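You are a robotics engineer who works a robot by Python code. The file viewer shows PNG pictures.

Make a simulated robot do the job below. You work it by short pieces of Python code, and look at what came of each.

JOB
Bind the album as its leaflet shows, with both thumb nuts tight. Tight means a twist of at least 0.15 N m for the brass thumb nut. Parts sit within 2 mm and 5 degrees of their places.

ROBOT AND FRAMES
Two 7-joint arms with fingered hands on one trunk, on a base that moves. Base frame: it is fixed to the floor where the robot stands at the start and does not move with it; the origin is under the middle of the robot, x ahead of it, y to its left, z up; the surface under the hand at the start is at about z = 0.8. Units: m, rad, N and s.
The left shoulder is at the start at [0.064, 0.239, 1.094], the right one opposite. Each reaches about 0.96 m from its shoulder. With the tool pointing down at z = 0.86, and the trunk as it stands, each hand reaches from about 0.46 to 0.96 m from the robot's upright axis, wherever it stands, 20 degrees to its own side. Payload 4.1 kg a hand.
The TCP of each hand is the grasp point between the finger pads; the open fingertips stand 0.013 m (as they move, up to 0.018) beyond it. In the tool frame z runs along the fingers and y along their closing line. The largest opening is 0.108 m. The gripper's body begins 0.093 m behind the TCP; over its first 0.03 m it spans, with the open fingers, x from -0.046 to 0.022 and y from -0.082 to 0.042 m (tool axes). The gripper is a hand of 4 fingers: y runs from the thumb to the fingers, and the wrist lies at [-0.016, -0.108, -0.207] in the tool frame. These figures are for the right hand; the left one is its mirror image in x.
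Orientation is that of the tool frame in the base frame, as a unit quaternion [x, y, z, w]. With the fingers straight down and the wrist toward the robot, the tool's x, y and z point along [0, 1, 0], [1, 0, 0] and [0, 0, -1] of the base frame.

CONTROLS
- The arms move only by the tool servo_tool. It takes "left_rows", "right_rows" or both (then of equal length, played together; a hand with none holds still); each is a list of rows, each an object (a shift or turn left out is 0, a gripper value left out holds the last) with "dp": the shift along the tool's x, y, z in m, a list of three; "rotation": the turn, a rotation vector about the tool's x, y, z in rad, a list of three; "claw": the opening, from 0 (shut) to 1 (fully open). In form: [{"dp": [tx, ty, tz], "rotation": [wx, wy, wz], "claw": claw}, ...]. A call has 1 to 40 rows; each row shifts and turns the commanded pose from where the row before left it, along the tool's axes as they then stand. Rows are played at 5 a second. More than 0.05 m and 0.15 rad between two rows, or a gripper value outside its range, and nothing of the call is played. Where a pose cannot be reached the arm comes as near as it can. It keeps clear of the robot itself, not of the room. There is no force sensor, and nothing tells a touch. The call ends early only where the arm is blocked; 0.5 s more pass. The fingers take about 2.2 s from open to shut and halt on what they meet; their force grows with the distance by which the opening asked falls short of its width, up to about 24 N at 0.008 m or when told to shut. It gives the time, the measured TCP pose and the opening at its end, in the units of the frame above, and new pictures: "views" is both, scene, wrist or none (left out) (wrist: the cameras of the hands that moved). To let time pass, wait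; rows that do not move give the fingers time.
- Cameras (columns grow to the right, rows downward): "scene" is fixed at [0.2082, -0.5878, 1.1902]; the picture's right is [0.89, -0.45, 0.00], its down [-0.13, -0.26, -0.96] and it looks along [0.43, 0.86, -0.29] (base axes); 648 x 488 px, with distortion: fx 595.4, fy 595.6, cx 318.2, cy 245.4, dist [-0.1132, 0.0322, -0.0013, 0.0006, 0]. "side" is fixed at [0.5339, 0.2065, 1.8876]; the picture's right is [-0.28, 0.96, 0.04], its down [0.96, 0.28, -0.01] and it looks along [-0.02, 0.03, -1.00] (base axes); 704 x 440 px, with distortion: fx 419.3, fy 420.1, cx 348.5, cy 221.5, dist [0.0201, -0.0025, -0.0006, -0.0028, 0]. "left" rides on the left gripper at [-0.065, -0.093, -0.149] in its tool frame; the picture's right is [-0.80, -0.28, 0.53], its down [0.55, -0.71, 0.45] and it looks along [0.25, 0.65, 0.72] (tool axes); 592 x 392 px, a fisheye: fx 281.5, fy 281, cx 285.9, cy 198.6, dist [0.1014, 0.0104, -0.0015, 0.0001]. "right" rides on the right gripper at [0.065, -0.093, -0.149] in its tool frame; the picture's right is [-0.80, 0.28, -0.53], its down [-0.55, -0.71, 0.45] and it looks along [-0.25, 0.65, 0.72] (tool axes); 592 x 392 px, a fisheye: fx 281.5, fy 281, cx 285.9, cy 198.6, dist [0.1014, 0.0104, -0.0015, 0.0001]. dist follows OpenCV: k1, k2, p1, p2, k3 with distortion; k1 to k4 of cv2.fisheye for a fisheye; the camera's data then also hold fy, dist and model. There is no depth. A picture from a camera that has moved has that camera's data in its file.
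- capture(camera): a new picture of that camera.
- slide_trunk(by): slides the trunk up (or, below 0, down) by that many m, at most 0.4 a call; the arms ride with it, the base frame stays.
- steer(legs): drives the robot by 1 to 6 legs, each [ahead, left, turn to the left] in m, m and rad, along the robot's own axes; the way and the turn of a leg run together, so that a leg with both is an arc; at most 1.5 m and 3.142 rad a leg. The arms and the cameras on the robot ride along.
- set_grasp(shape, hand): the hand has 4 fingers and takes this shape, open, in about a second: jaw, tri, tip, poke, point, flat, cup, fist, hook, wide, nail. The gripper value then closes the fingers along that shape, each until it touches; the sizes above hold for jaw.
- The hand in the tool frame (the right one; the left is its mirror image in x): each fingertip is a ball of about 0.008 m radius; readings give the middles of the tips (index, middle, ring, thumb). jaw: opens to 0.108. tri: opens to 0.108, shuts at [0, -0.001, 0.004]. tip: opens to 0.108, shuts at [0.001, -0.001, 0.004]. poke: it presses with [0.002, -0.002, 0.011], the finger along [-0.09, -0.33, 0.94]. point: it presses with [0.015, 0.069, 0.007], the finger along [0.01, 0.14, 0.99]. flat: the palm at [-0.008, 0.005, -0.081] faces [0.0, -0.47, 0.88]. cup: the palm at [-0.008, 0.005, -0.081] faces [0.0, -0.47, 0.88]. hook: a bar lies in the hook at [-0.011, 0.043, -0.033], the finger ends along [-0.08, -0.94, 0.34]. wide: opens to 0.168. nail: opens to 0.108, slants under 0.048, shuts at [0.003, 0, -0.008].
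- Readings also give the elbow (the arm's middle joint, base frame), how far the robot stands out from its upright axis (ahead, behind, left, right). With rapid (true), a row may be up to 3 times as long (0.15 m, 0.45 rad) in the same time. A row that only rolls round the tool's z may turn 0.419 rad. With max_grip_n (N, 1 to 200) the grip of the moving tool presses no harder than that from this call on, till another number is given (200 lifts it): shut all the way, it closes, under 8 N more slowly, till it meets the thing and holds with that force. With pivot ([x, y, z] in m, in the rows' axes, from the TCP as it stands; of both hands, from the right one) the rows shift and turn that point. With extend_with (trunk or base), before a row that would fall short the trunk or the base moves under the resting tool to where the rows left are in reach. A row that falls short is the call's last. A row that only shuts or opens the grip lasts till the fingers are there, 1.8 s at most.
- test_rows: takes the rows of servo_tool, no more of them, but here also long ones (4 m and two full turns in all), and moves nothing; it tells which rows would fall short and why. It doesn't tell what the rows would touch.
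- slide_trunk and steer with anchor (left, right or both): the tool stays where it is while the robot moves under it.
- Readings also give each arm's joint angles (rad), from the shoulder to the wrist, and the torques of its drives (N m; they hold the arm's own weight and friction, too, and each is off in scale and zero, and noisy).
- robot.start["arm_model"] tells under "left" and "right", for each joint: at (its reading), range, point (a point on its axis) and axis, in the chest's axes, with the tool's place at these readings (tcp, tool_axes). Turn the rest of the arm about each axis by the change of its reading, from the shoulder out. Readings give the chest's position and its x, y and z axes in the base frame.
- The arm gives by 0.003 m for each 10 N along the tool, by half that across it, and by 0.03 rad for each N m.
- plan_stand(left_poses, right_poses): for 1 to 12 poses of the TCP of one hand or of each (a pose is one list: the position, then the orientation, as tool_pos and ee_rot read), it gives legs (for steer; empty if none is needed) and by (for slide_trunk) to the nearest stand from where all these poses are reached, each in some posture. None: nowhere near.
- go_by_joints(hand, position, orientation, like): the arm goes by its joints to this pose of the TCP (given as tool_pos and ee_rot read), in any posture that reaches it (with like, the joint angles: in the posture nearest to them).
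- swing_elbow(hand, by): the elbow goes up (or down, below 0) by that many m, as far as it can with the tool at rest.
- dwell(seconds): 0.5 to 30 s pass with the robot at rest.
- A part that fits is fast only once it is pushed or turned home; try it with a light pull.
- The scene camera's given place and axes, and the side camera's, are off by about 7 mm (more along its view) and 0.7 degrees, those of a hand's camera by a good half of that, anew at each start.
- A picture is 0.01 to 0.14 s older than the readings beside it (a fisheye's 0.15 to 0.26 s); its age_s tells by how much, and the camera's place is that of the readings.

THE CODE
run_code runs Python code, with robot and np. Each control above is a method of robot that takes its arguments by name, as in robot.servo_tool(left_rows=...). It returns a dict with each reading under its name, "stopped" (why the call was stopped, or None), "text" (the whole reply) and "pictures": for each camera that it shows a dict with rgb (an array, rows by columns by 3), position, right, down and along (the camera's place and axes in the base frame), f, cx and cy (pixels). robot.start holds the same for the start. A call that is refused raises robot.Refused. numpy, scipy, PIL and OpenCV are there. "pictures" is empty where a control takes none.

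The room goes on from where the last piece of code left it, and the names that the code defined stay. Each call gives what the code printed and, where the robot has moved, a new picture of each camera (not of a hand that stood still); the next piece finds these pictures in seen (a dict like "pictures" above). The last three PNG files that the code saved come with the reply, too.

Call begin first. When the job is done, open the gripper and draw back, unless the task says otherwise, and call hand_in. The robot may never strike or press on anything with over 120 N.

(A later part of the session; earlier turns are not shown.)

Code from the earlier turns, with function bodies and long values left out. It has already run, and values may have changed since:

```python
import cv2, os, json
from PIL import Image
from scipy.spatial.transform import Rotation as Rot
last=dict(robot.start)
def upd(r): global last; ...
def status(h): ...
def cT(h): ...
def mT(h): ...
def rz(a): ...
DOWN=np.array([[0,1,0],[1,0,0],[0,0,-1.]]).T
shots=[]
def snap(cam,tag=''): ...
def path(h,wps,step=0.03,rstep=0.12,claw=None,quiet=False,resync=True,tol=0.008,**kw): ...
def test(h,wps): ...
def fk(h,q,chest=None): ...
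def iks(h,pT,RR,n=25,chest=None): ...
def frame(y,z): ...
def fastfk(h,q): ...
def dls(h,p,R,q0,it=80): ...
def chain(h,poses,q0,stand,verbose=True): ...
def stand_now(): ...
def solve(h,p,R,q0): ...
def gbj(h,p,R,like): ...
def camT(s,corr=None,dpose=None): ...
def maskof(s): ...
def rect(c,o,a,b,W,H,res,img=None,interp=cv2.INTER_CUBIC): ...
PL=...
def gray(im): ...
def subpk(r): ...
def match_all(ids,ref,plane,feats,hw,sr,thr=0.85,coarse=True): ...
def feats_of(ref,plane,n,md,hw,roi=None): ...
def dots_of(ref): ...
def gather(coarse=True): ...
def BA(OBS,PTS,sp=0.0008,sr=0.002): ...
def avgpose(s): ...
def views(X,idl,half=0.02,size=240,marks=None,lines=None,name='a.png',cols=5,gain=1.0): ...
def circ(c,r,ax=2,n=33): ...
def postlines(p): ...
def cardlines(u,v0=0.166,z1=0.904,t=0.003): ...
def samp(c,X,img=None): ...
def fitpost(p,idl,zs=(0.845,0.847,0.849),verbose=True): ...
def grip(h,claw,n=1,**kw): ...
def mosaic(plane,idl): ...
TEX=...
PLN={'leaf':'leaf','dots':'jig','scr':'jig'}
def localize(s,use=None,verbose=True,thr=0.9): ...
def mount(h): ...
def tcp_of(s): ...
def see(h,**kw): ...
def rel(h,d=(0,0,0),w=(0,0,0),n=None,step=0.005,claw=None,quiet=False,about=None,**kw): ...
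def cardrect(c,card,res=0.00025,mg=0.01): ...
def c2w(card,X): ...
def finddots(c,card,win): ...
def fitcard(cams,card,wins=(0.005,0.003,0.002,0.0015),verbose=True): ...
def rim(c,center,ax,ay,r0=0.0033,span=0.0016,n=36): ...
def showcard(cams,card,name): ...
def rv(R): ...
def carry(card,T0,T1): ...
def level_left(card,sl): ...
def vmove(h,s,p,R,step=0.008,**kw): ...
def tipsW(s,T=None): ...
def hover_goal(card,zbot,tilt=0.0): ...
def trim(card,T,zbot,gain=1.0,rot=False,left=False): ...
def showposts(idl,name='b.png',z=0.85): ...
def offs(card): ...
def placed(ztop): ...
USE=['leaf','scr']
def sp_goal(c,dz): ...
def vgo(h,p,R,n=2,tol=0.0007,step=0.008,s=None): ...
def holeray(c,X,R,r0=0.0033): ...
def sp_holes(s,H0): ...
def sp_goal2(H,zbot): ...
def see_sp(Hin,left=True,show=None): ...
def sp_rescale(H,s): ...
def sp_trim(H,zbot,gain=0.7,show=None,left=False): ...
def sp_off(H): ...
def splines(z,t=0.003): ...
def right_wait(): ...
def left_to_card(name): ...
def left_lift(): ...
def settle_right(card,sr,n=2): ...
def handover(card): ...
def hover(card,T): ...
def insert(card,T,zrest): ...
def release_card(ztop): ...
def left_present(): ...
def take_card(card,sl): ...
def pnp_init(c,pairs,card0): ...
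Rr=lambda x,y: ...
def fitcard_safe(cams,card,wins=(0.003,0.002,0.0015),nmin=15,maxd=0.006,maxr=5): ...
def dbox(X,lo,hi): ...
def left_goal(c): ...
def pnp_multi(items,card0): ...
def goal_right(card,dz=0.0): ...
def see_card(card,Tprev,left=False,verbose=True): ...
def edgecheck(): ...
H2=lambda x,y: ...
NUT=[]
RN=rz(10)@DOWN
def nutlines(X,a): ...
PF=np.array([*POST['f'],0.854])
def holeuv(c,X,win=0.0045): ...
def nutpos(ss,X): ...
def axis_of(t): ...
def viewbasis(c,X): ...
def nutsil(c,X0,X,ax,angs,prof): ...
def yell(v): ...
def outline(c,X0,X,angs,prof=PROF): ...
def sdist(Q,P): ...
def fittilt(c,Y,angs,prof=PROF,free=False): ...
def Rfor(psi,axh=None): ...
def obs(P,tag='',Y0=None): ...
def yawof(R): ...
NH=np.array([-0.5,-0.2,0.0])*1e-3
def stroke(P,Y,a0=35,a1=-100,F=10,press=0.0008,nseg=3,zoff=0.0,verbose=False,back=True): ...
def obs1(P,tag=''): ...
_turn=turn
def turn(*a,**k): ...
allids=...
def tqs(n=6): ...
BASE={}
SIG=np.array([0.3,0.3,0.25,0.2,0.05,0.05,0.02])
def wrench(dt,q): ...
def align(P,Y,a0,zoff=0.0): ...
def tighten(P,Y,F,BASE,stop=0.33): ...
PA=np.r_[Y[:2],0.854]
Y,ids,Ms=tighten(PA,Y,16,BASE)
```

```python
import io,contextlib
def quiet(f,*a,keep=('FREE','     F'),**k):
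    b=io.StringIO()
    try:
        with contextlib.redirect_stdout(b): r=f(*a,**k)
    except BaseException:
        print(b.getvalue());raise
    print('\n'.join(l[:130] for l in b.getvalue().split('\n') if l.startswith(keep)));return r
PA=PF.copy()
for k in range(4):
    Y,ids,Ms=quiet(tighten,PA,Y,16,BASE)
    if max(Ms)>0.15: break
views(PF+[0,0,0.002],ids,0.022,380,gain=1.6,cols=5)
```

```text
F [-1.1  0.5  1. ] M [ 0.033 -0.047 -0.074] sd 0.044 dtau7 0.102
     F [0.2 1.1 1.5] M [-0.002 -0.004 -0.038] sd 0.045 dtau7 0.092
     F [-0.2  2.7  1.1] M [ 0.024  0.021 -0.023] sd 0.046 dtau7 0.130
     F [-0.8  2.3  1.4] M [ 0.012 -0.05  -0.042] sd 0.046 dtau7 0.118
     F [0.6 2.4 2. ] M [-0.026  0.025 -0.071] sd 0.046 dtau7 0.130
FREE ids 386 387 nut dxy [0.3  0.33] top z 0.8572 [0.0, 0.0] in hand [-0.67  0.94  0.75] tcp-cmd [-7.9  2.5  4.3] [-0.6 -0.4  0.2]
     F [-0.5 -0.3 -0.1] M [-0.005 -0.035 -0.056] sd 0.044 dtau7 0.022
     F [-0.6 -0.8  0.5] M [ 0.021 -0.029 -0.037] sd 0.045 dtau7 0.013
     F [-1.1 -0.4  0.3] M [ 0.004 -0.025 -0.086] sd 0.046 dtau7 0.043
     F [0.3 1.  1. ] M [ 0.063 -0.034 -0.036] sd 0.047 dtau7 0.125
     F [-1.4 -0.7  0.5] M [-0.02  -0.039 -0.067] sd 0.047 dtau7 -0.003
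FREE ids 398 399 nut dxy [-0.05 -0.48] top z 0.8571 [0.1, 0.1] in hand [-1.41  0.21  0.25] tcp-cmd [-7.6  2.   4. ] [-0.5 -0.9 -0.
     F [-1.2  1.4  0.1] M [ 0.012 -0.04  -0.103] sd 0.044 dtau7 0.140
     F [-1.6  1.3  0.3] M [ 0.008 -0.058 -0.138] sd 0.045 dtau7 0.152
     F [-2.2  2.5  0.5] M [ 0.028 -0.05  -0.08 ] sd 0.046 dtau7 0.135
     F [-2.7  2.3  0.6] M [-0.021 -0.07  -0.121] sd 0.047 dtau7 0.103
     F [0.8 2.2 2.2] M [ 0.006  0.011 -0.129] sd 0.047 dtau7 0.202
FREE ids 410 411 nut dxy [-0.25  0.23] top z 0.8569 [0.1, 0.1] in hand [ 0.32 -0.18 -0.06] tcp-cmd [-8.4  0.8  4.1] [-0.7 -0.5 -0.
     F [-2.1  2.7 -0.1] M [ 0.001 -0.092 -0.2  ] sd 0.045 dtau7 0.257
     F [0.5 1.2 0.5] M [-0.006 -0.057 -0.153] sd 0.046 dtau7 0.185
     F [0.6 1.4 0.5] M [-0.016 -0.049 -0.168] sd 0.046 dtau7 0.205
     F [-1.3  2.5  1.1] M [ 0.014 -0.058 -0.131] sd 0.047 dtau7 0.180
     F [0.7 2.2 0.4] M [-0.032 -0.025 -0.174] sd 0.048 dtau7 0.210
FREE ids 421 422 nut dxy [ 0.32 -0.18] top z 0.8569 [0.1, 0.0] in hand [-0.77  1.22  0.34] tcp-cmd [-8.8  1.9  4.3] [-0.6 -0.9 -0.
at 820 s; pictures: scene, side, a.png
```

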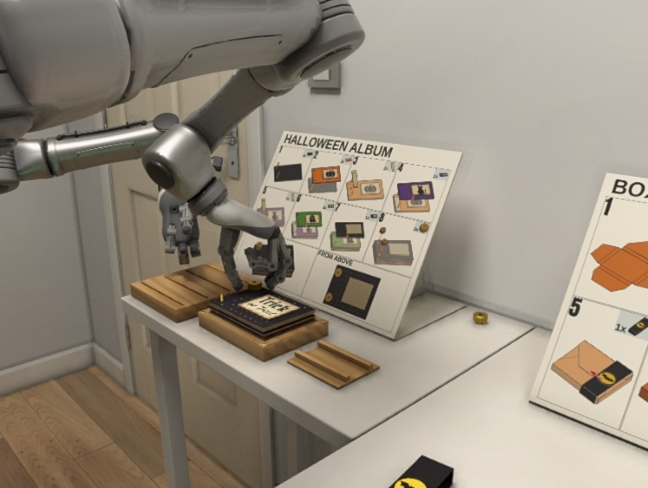

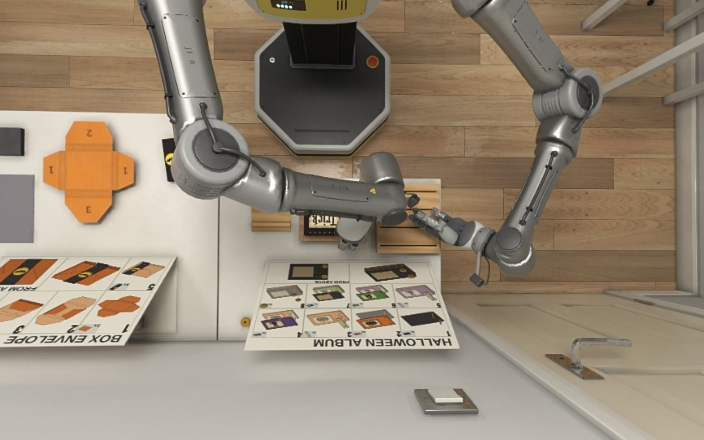

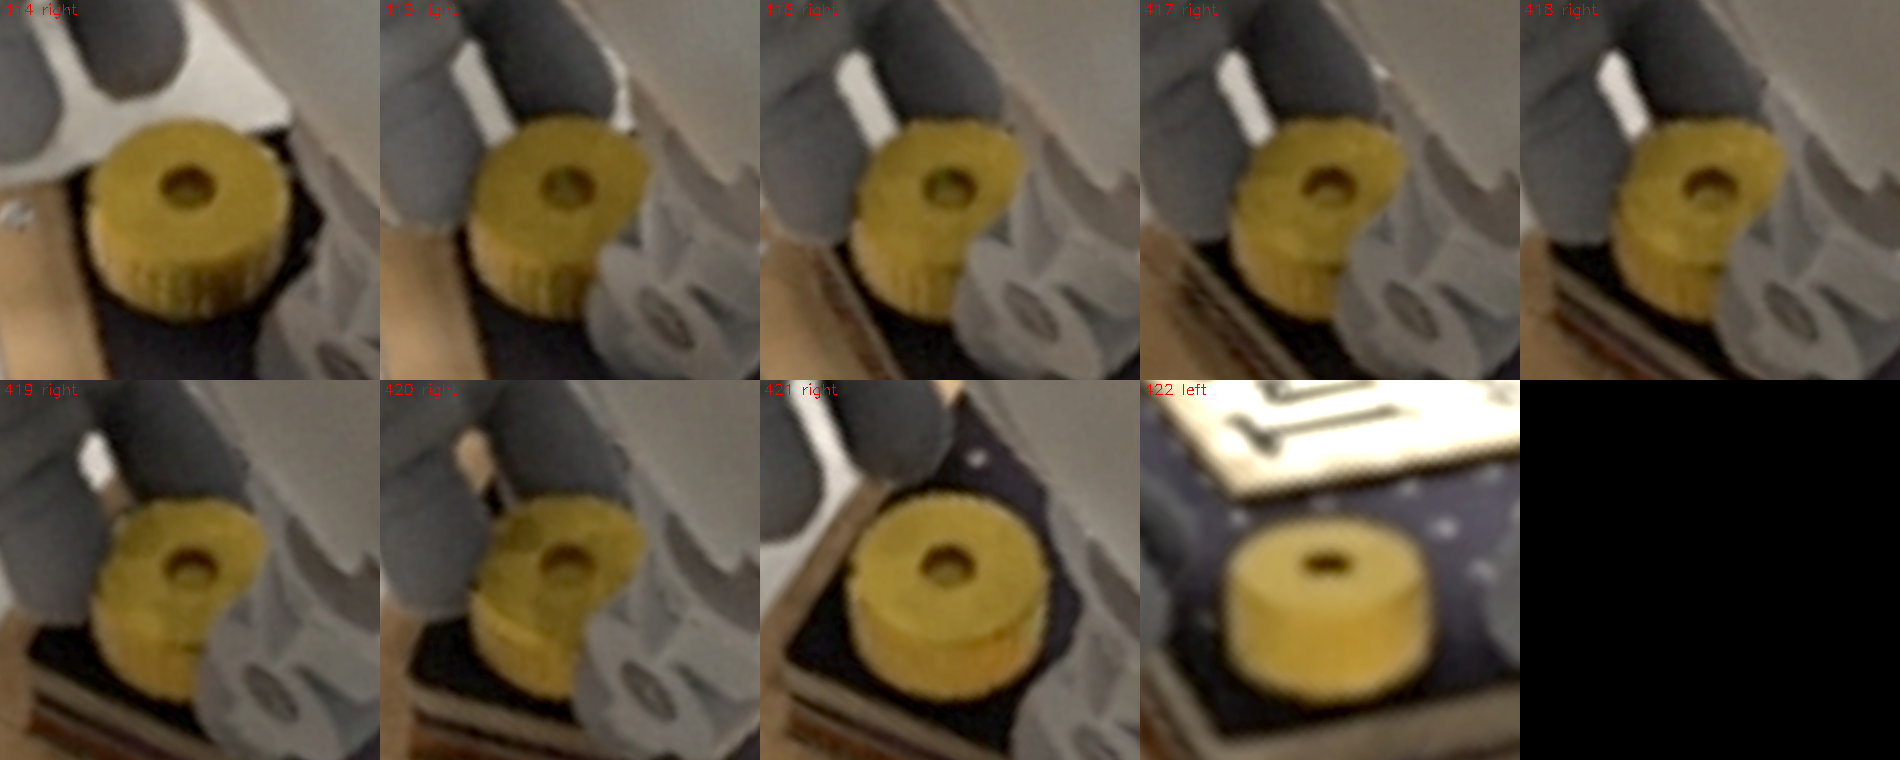

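```python
Y,ids,Ms=quiet(tighten,PA,Y,24,BASE,stop=0.28,keep=('FREE','     F',' turn'))
views(PF+[0,0,0.002],ids,0.022,380,gain=1.6,cols=5)
```

```text
turn 428 yaw 8.3 dxy [-1.1 -0.3] z 0.8567 nut 0.8570 side 0.2 rot [-0.49 -0.68  0.22] tq [-0.13  0.11  0.42] tips [[10.1, 13.1, 4
     F [0.8 1.6 0.1] M [ 0.01  -0.047 -0.148] sd 0.045 dtau7 0.197
 turn 429 yaw -3.4 dxy [-0.3  0. ] z 0.8566 nut 0.8580 side 0.0 rot [-0.46 -0.65  0.52] tq [-0.15  0.11  0.46] tips [[9.8, 11.7, 4
     F [0.9 1.6 0.6] M [ 0.006 -0.003 -0.156] sd 0.045 dtau7 0.210
 turn 430 yaw -15.7 dxy [-0.5  0.2] z 0.8567 nut 0.8581 side 0.1 rot [-0.49 -0.62  0.29] tq [-0.15  0.38  0.48] tips [[9.8, 11.7, 
     F [0.7 0.8 0.9] M [ 0.033 -0.014 -0.193] sd 0.046 dtau7 0.233
 turn 431 yaw -27.4 dxy [-0.2  0.5] z 0.8567 nut 0.8581 side 0.3 rot [-0.58 -0.58  0.53] tq [0.54 0.74 0.38] tips [[9.0, 12.0, 4.4
     F [-1.6 -1.3  0.8] M [ 0.049 -0.063 -0.185] sd 0.047 dtau7 0.118
 turn 432 yaw -39.7 dxy [-0.2  0.2] z 0.8567 nut 0.8577 side 0.4 rot [-0.39 -0.72  0.23] tq [-0.25  0.4   0.57] tips [[9.5, 12.5, 
     F [1.9 1.1 1. ] M [-0.002 -0.02  -0.275] sd 0.047 dtau7 0.327
FREE ids 433 434 nut dxy [ 0.47 -0.46] top z 0.8567 [0.1, 0.1] in hand [-1.03  0.98 -0.23] tcp-cmd [-9.   1.7  4.1] [-0.5 -0.8  0.
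at 846 s; pictures: scene, side, a.png
```

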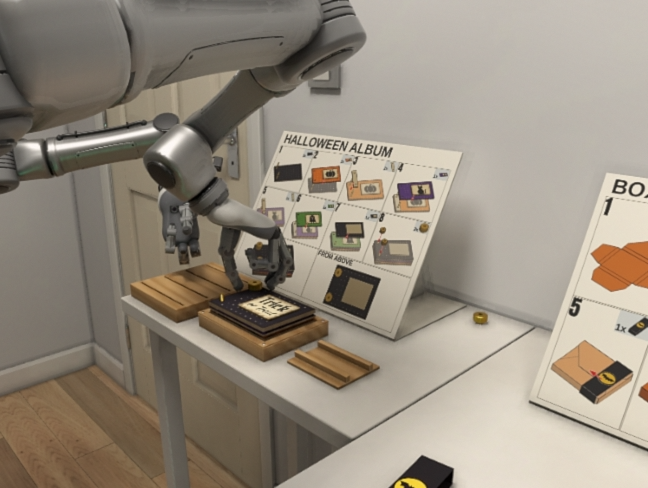

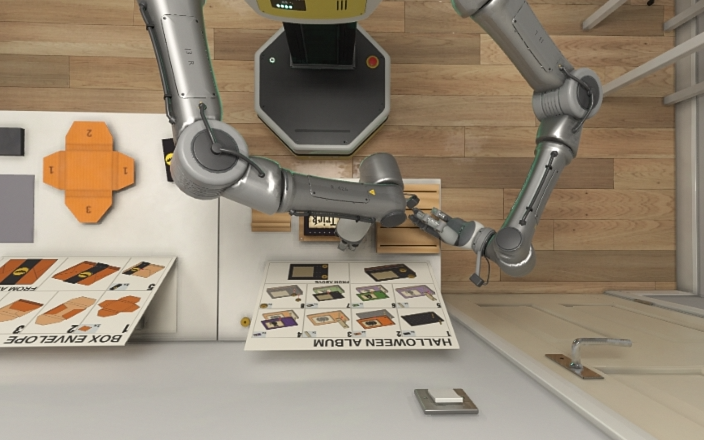

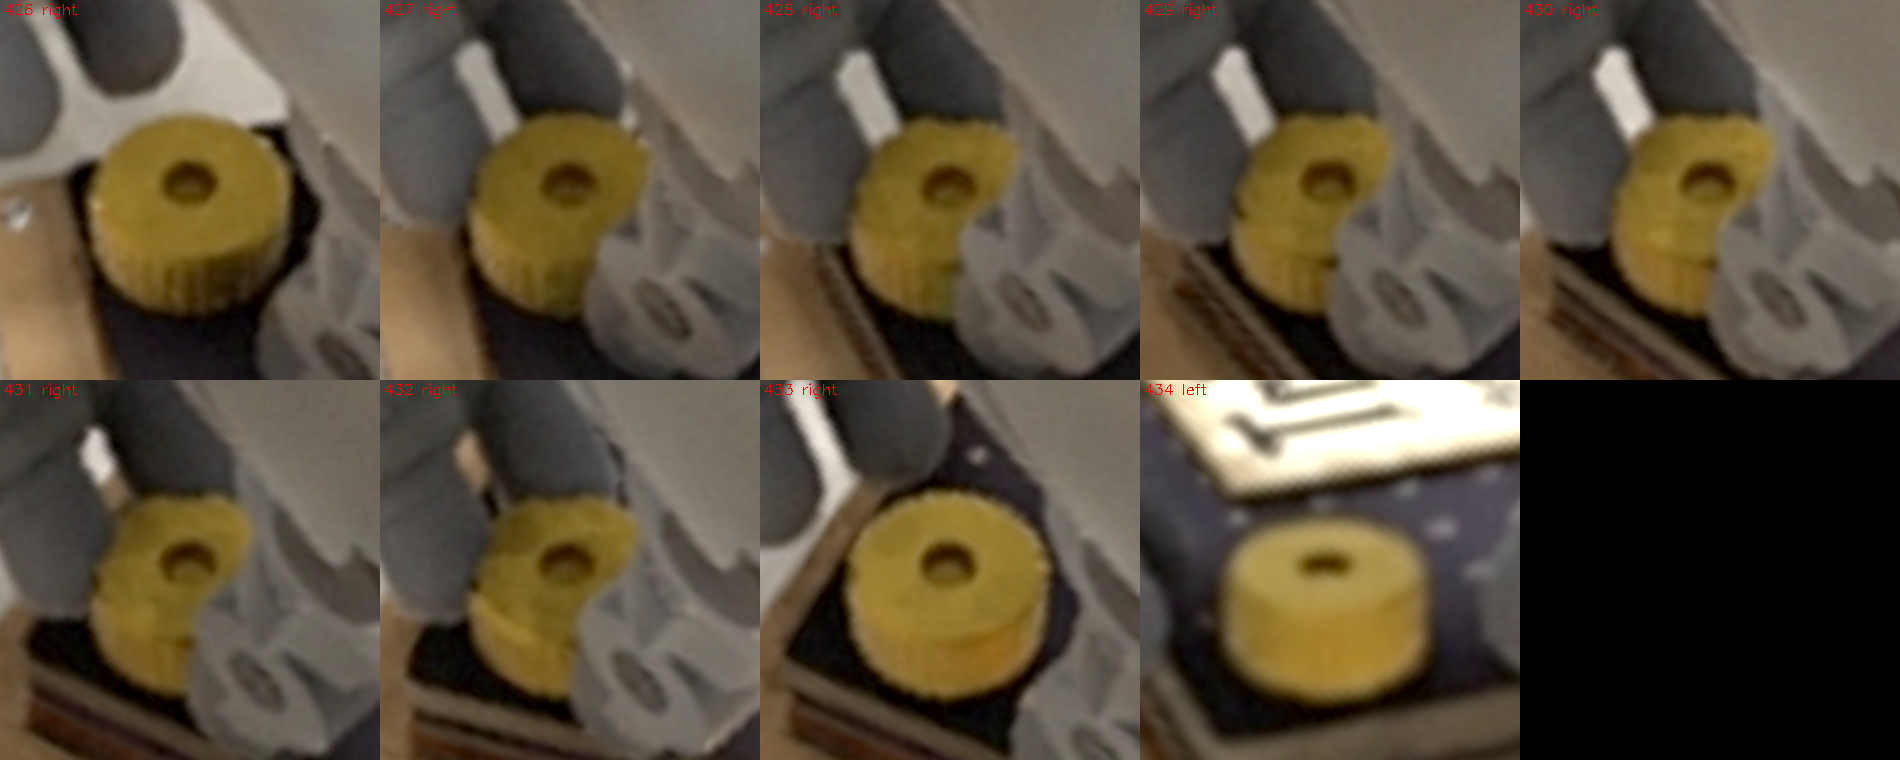

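```python
YF=Y.copy()
rel('right',[0,0,0.05],step=0.01)
sl=see('left');s0=see('right')
views([0.54,0.04,0.84],[253,sl['id']],0.09,700,name='b.png',gain=1.2)
path('right',[([0.60,-0.10,0.91],RN)],step=0.02)
grip('right',1.0,2,max_grip_n=5)
path('right',[([0.70,-0.195,0.88],RN)],step=0.015);upd(robot.dwell(seconds=0.5))
s=see('right');sc=snap('scene')
print(holeuv(camT(s),NUT[1]),NUT[1])
views(NUT[1],[s['id'],sc['id']],0.08,600,marks=[NUT[1]],lines=[np.array([[0.856,-0.25,0.8],[0.856,-0.13,0.8]])])
```

```text
right t=847.9 T [0.5722 0.0979 0.907 ] err mm [-8.5  0.8  4.6] deg [-0.43 -0.74  0.01] open 0.0372 q [ 1.83  0.25 -1.7   1.47 -1.87  1.48 -0.98]
loc left 435 {'leaf': 27, 'scr': 1} d mm [-0.72  0.28 -0.38] mrad [-1.1 -0.2  0.2] med px 0.12 sd [0.07 0.16 0.16]
loc right 436 {'leaf': 85} d mm [-0.34  0.71 -0.88] mrad [-0.6  0.1  0.2] med px 0.05 sd [0.05 0.06 0.1 ]
right t=850.4 T [ 0.5979 -0.1013  0.9098] err mm [-2.1 -1.3 -0.2] deg [-0.09 -0.08  0.06] open 0.0372 q [ 1.79  0.9  -1.87  1.91 -2.12  0.87 -1.63]
right open 0.106 tips [[9.9, 61.4, 3.2], [-8.5, 62.3, 3.8], [-26.8, -7.4, -60.6], [-7.0, -61.1, 1.5]]
right t=855.3 T [ 0.6983 -0.1906  0.8811] err mm [-1.7  4.4  1.1] deg [ 0.15 -0.17  0.06] open 0.1046 q [ 1.69  0.96 -1.96  1.56 -1.9   0.57 -2.08]
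localize: few features {}
(array([283.9875, 190.3821]), array([ 0.8052, -0.1791,  0.8143]), np.float64(0.6610883221970318)) [ 0.8063 -0.1778  0.8143]
at 856 s; pictures: scene, right, left, side, b.png, a.png
```

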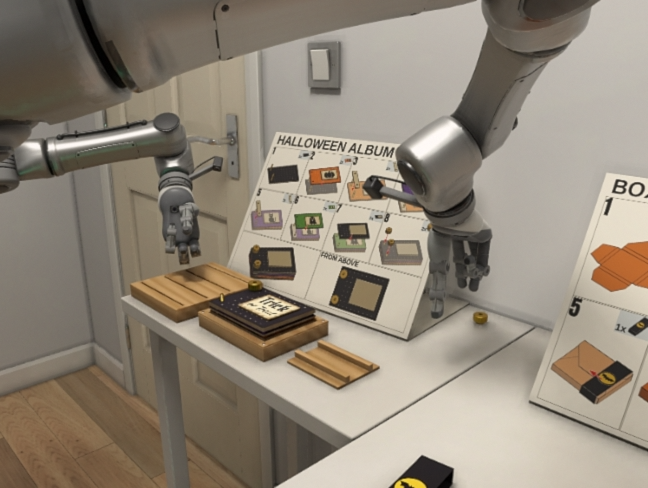

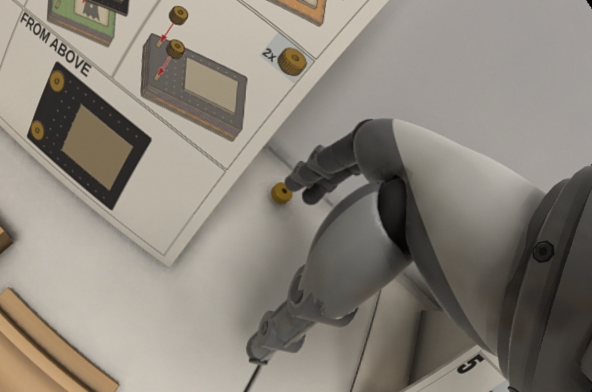

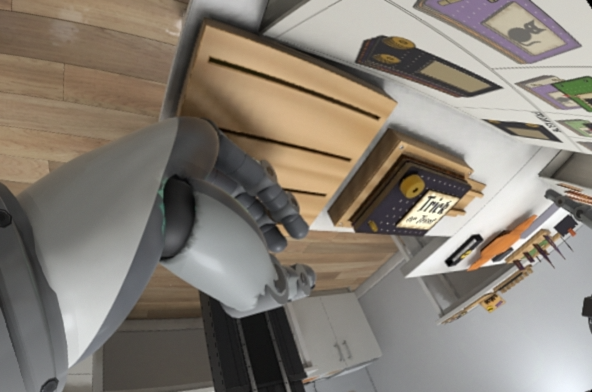

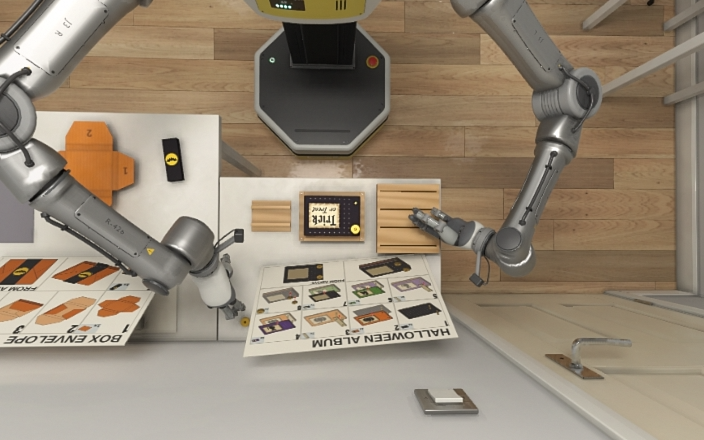

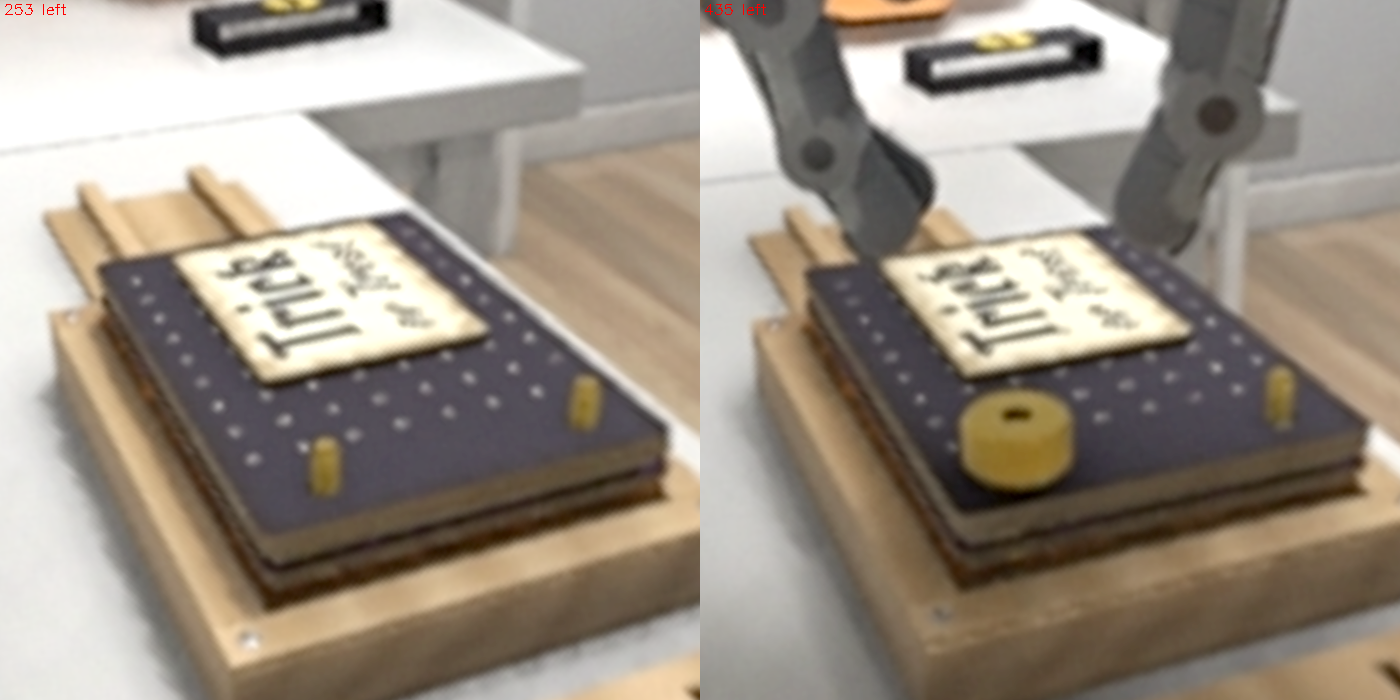

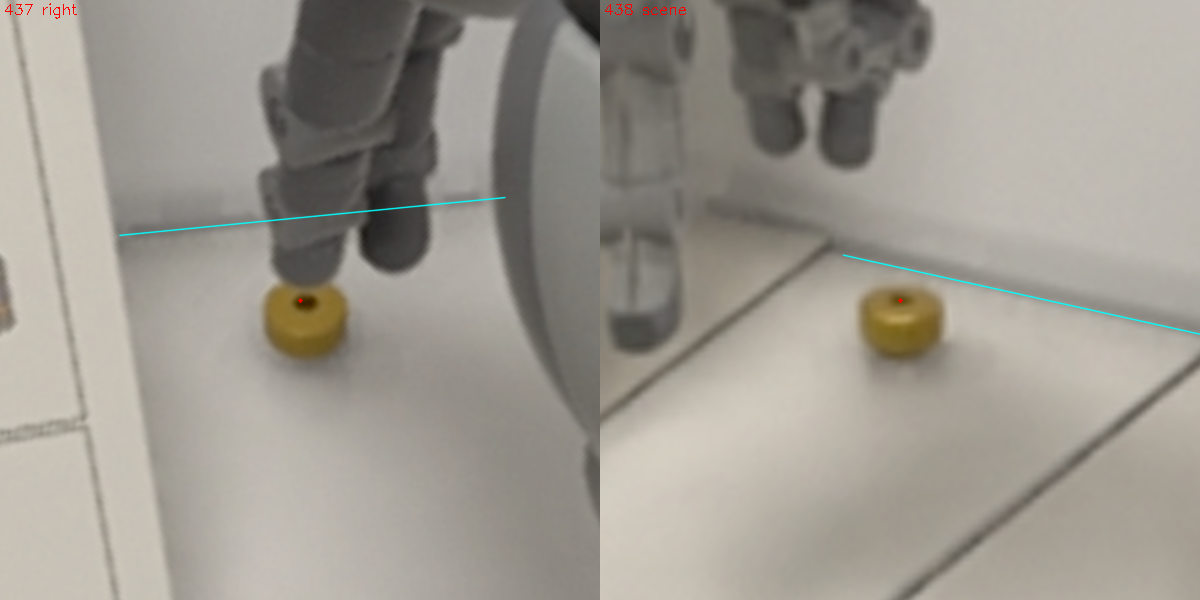

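```python
status('right');print(PLN,PL[PLN['leaf']],USE)
sd=snap('side');sl=snap('left');avgpose(sl);sc=snap('scene');sr=snap('right');avgpose(sr)
PL0=PL[PLN['leaf']];LC=np.array([0.74,0.08,0.8])
def leafplane(x):
    o,a,b,W,H,res=PL0;D=rz(x[2]);return (LC+np.array([x[0]*1e-3,x[1]*1e-3,0])+D@(np.array(o)-LC),D@np.array(a),D@np.array(b),W,H,res)
TX=TEX[PLN['leaf']].astype(np.float32)
def ncc(c,x,sg):
    pl=leafplane(x);k=4;pl2=(*pl[:3],pl[3]//k,pl[4]//k,pl[5]*k)
    G=gray(rect(c,*pl2)).astype(np.float32);M=rect(c,*pl2,img=np.full(c['rgb'].shape[:2],255,np.uint8),interp=cv2.INTER_NEAREST)>0
    T=cv2.GaussianBlur(TX,(0,0),2)[:pl2[4]*k:k,:pl2[3]*k:k]
    f=lambda I:cv2.GaussianBlur(I,(0,0),sg)-cv2.GaussianBlur(I,(0,0),4*sg+3)
    M=cv2.erode(M.astype(np.uint8),np.ones((9,9),np.uint8))>0
    A,B=f(G)[M],f(T)[M];return float(A@B/np.sqrt((A@A)*(B@B)))
from scipy.optimize import minimize
for nm,q,q0 in (('side',sd,shots[252]),('scene',sc,shots[251])):
    out=[]
    for qq,x0 in ((q0,[0,0,0]),(q,[0,0,5])):
        c=camT(qq);x=np.array(x0,float)
        for sg in (4,2,1):
            r_=minimize(lambda x:-ncc(c,x,sg),x,method='Nelder-Mead',options=dict(initial_simplex=x+np.vstack([np.zeros(3),np.diag([2.*sg,2*sg,0.5*sg])]),xatol=0.02,fatol=1e-4));x=r_.x
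        out.append((np.round(x,2),round(r_.fun,3)))
    print(nm,out)
Image.fromarray(np.hstack([shots[252]['rgb'][160:380,190:490],sd['rgb'][160:380,190:490]])).resize((1800,660),Image.LANCZOS).save('a.png')
```

```text
right t=855.8 T [ 0.6977 -0.1925  0.88  ] err mm [-2.3  2.5  0. ] deg [ 0.15 -0.17  0.06] open 0.1046 q [ 1.69  0.96 -1.96  1.56 -1.9   0.57 -2.08]
{'leaf': 'leaf', 'dots': 'jig', 'scr': 'jig'} (array([0.8046, 0.298 , 1.0657]), array([-0.0017, -1.    ,  0.001 ]), array([-0.5001, -0.    , -0.866 ]), 560, 410, 0.00075) ['leaf', 'scr']
side [(array([-0.06, -0.14,  0.01]), np.float64(-0.977)), (array([-4.19, -7.65,  4.73]), np.float64(-0.976))]
scene [(array([0.5 , 0.43, 0.09]), np.float64(-0.888)), (array([-2.83, -6.34,  4.84]), np.float64(-0.858))]
at 856 s; pictures: a.png
```

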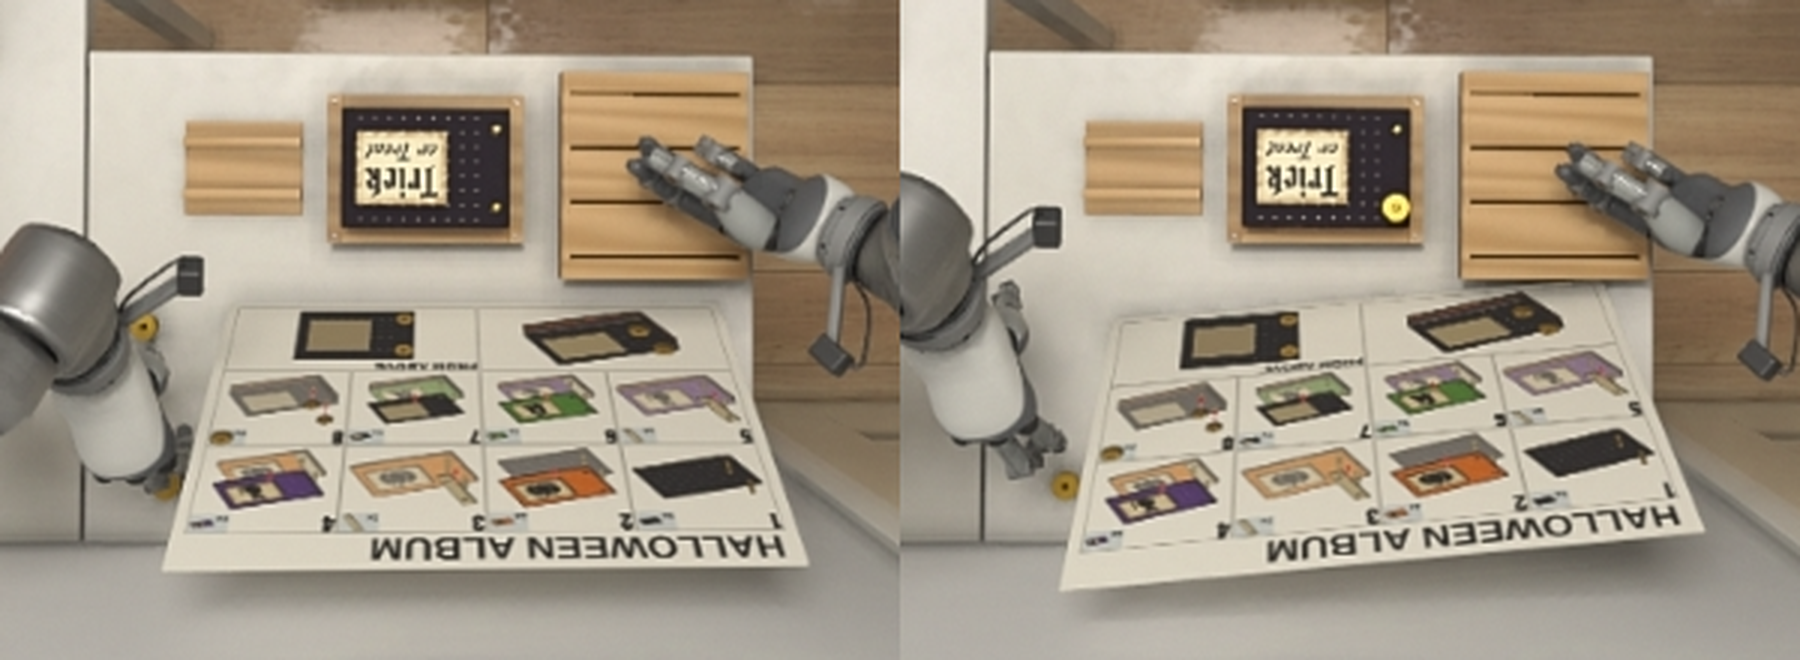

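```python
a_,b_=[gray(q['rgb']).astype(np.float32) for q in (shots[435],sl)]
for nm,(y0,y1,x0,x1) in dict(rack=(40,130,210,330),jig=(170,232,325,390),far=(250,380,420,520)).items():
    w=np.eye(2,3,dtype=np.float32);cv2.findTransformECC(a_[y0:y1,x0:x1],b_[y0:y1,x0:x1],w,cv2.MOTION_TRANSLATION);print(nm,np.round(w[:,2],2))
cl=camT(shots[435]);cl['rgb']=sl['rgb'];x=np.array([-3.7,-7.1,4.73])
r_=minimize(lambda x:-ncc(cl,x,1),x,method='Nelder-Mead',options=dict(initial_simplex=x+np.vstack([np.zeros(3),np.diag([1,1,0.3])]),xatol=0.02,fatol=1e-5));print(r_.x,r_.fun)
LX=np.array([-3.8,-7.2,4.73]);PL['leaf']=leafplane(LX)
localize(sl);localize(sr)
def handpts():
    tp=np.array(last['right_fingertips']);y1=max(0.058,tp[:2,1].max()+0.017);y0=min(-0.058,tp[3,1]-0.01)
    g=np.array([[x,y,z] for x in np.linspace(-0.051,0.026,4) for y in np.linspace(y0,y1,6) for z in np.linspace(-0.14,0.012,7)])
    cam=np.array([0.065,-0.093,-0.149])+0.022*np.array([[i,j,k] for i in(-1,1) for j in(-1,1) for k in(-1,1)])
    wr=np.array([-0.016,-0.108,-0.207])+0.065*np.vstack([np.eye(3),-np.eye(3)])
    return np.vstack([g,cam,wr])
def clearance(wps):
    p0,R0=mT('right');Hs=handpts();ml=mw=9
    for p1,R1 in wps:
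        p1=np.array(p1,float);w=Rot.from_matrix(R0.T@R1).as_rotvec()
        for t in np.linspace(0,1,25):
            P=p0+t*(p1-p0)+Hs@(R0@Rot.from_rotvec(w*t).as_matrix()).T
            Q=(P-LC-[LX[0]*1e-3,LX[1]*1e-3,0])@rz(LX[2])+LC
            d=np.max([-0.127-Q[:,1],Q[:,1]-0.30,Q[:,2]-1.068,(0.654+(Q[:,2]-0.8)*0.556-Q[:,0])*0.874],0)
            ml=min(ml,d.min());mw=min(mw,0.858-P[:,0].max())
        p0,R0=p1,R1
    print('clearance leaflet %.3f wall %.3f'%(ml,mw));return min(ml,mw)
RK=rz(5)@DOWN
pk=NUT[1]-RK@np.array([0.0007,0.040,0]);pk[2]=0.814;print(pk)
clearance([(pk+[-0.02,0,0.05],RK),(pk+[0,0,0.035],RK),(pk,RK),(pk+RK@[0,-0.07,0],RK)])
print(test('right',[(pk+[-0.02,0,0.05],RK),(pk+[0,0,0.035],RK),(pk,RK),(pk+RK@[0,-0.07,0],RK)]))
```

```text
rack [0.55 0.42]
jig [-0.43  1.18]
far [0.03 0.04]
[-4.1426 -7.4658  4.6841] -0.8811526894569397
loc left 440 {'leaf': 27} d mm [-0.38  0.76 -0.44] mrad [-0.9  0.1  1.2] med px 0.16 sd [0.05 0.12 0.14]
loc right 442 {'leaf': 28} d mm [0.62 1.73 0.82] mrad [ 0.6 -0.1  0.5] med px 0.06 sd [0.13 0.05 0.11]
[ 0.7665 -0.182   0.814 ]
clearance leaflet 0.021 wall 0.008
every row is in reach
right fingertips at the last pose, as now bent (base frame): [[0.777, 0.049, 0.812], [0.784, 0.032, 0.811], [0.725, -0.01, 0.875], [0.668, -0.011, 0.813]]
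at 856 s; pictures: scene, side
```

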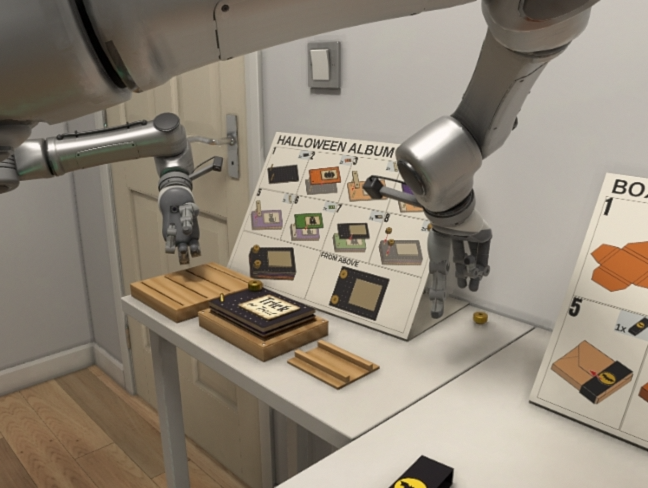

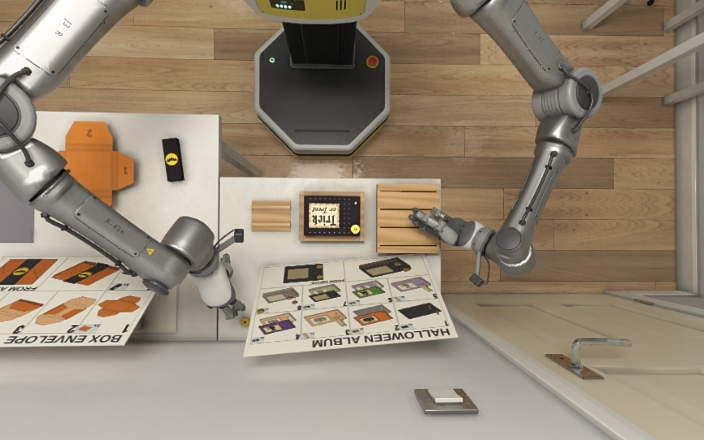

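```python
LX=np.array([-4.12,-7.45,4.70]);PL['leaf']=leafplane(LX)
path('right',[(pk+[-0.02,0,0.05],RK),(pk+[-0.002,0,0.035],RK)],step=0.007);upd(robot.dwell(seconds=0.5))
s=see('right');sc=snap('scene');print(tcp_of(s)[0]-pk,tipsW(s))
print(holeuv(camT(s),NUT[1]),NUT[1])
views(NUT[1],[s['id'],sc['id']],0.06,600,marks=np.vstack([NUT[1],tipsW(s)]),lines=[np.array([[0.856,-0.25,0.8],[0.856,-0.13,0.8]])])
```

```text
right t=858.6 T [ 0.7666 -0.1833  0.8498] err mm [ 2.1 -1.3  0.8] deg [ 0.09  0.07 -0.15] open 0.1046 q [ 1.61  0.8  -1.95  1.24 -1.74  0.55 -2.21]
loc right 443 {'leaf': 12} d mm [ 0.57  1.3  -0.4 ] mrad [ 0.6 -0.1 -0.5] med px 0.11 sd [0.1  0.07 0.09]
[-0.0008  0.0008  0.0353] [[ 0.8272 -0.1672  0.8467]
 [ 0.8285 -0.1844  0.8454]
 [ 0.7607 -0.2088  0.9098]
 [ 0.7055 -0.1933  0.8477]]
(array([275.3262, 224.66  ]), array([ 0.8061, -0.1777,  0.8143]), np.float64(0.6083937871698067)) [ 0.8063 -0.1778  0.8143]
at 859 s; pictures: scene, right, side, a.png
```

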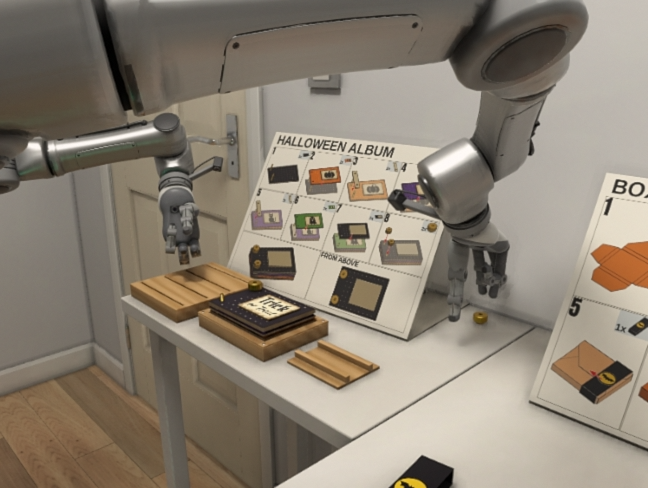

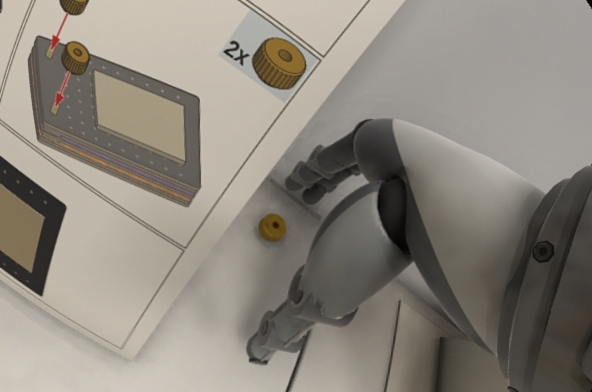

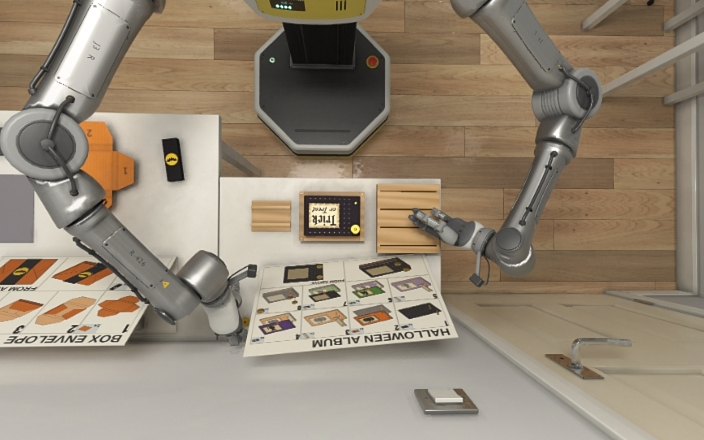

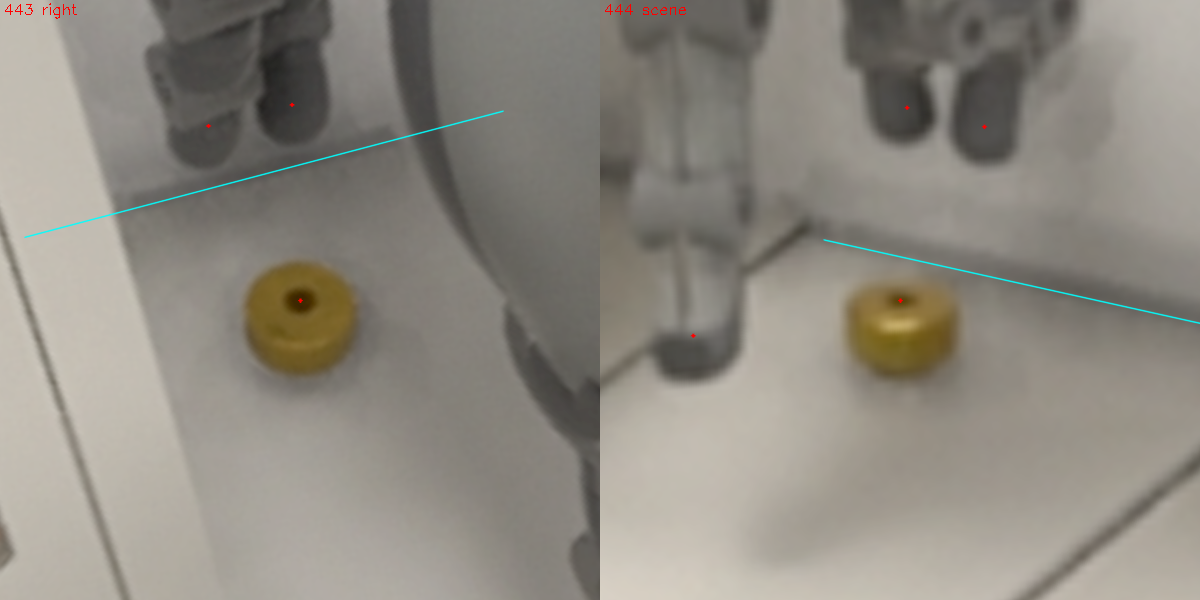

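```python
q=np.array(last['right_joint angles']);p,R,pts,axs=fk('right',q);print(np.round(pts,3));print(np.round(axs,2))
Image.fromarray(sc['rgb']).resize((1296,976),Image.LANCZOS).save('b.png')
```

```text
[[ 0.071 -0.167  1.171]
 [ 0.093 -0.234  1.193]
 [ 0.193 -0.286  1.213]
 [ 0.442 -0.386  1.241]
 [ 0.54  -0.355  1.2  ]
 [ 0.656 -0.21   1.059]
 [ 0.69  -0.207  1.015]]
[[-0.   -0.96  0.29]
 [ 0.04 -0.29 -0.95]
 [ 0.87 -0.45  0.17]
 [ 0.14  0.59  0.8 ]
 [ 0.72  0.49 -0.49]
 [-0.69  0.53 -0.49]
 [ 0.6   0.06 -0.8 ]]
at 859 s; pictures: b.png
```

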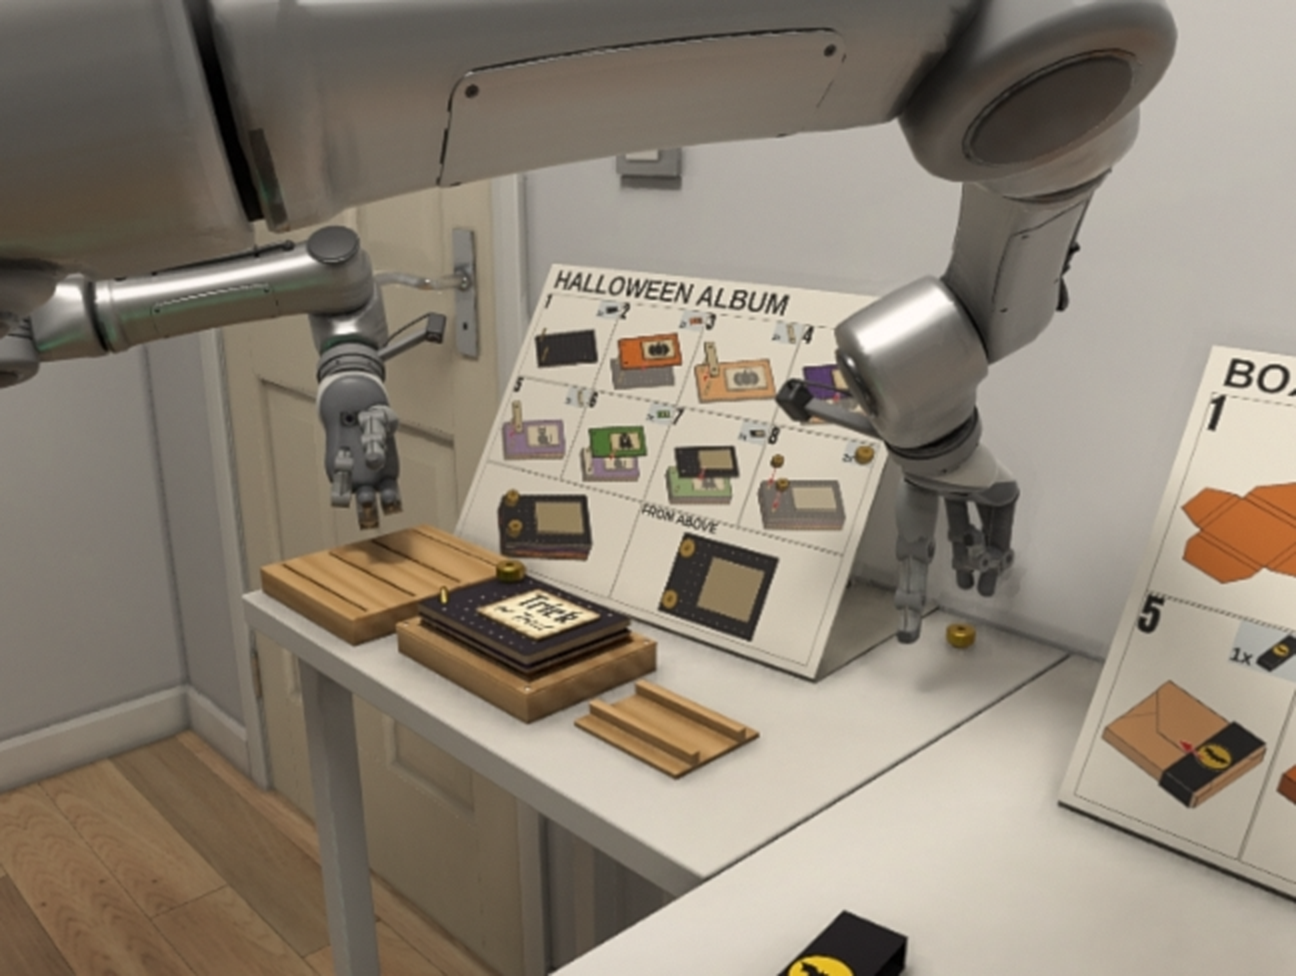

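```python
vmove('right',s,pk+[0.0005,-0.0005,0.0008],RK,step=0.004);upd(robot.dwell(seconds=0.5))
s1=see('right');print(tcp_of(s1)[0]-pk,tipsW(s1),holeuv(camT(s1),NUT[1])[1])
assert np.linalg.norm(holeuv(camT(s1),NUT[1])[1]-NUT[1])<0.002
rel('right',RK@[0,-0.033,0]+[0,0,0.8143-tcp_of(s1)[0][2]],step=0.002);upd(robot.dwell(seconds=0.5))
s=see('right');sc=snap('scene');p,R=tcp_of(s);X=p+R@[0.0007,0.046,0];X[2]=0.8142
print(tipsW(s),holeuv(camT(s),X))
views(X,[s1['id'],s['id'],sc['id']],0.06,500,marks=np.vstack([X,tipsW(s)]))
```

```text
right t=861.3 T [ 0.7658 -0.1849  0.8144] err mm [ 0.  -1.7 -0.1] deg [ 0.37  0.01 -0.28] open 0.1046 q [ 1.56  0.77 -1.96  1.2  -1.79  0.52 -2.17]
loc right 445 {'leaf': 5} d mm [ 0.27  1.6  -0.15] mrad [ 0.5 -0.1 -0.8] med px 0.15 sd [0.13 0.12 0.14]
[-0.0008 -0.0004  0.0011] [[ 0.8272 -0.1685  0.8126]
 [ 0.8286 -0.1856  0.8113]
 [ 0.7606 -0.21    0.8756]
 [ 0.7055 -0.1945  0.8136]] [ 0.8062 -0.1777  0.8143]
right t=865.4 T [ 0.7338 -0.1857  0.8151] err mm [0.8 0.5 1.4] deg [ 0.04 -0.12 -0.19] open 0.1046 q [ 1.59  0.81 -1.97  1.35 -1.95  0.55 -1.99]
loc right 446 {'leaf': 6} d mm [ 1.01  0.48 -0.13] mrad [ 0.  -0.3 -0.3] med px 0.17 sd [0.13 0.08 0.13]
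[[ 0.796  -0.1709  0.8125]
 [ 0.7974 -0.1881  0.8113]
 [ 0.7296 -0.212   0.8759]
 [ 0.6743 -0.1971  0.8138]] (array([299.1434, 202.0189]), array([ 0.78  , -0.1804,  0.8142]), np.float64(0.368578018291581))
at 866 s; pictures: scene, right, side, a.png
```

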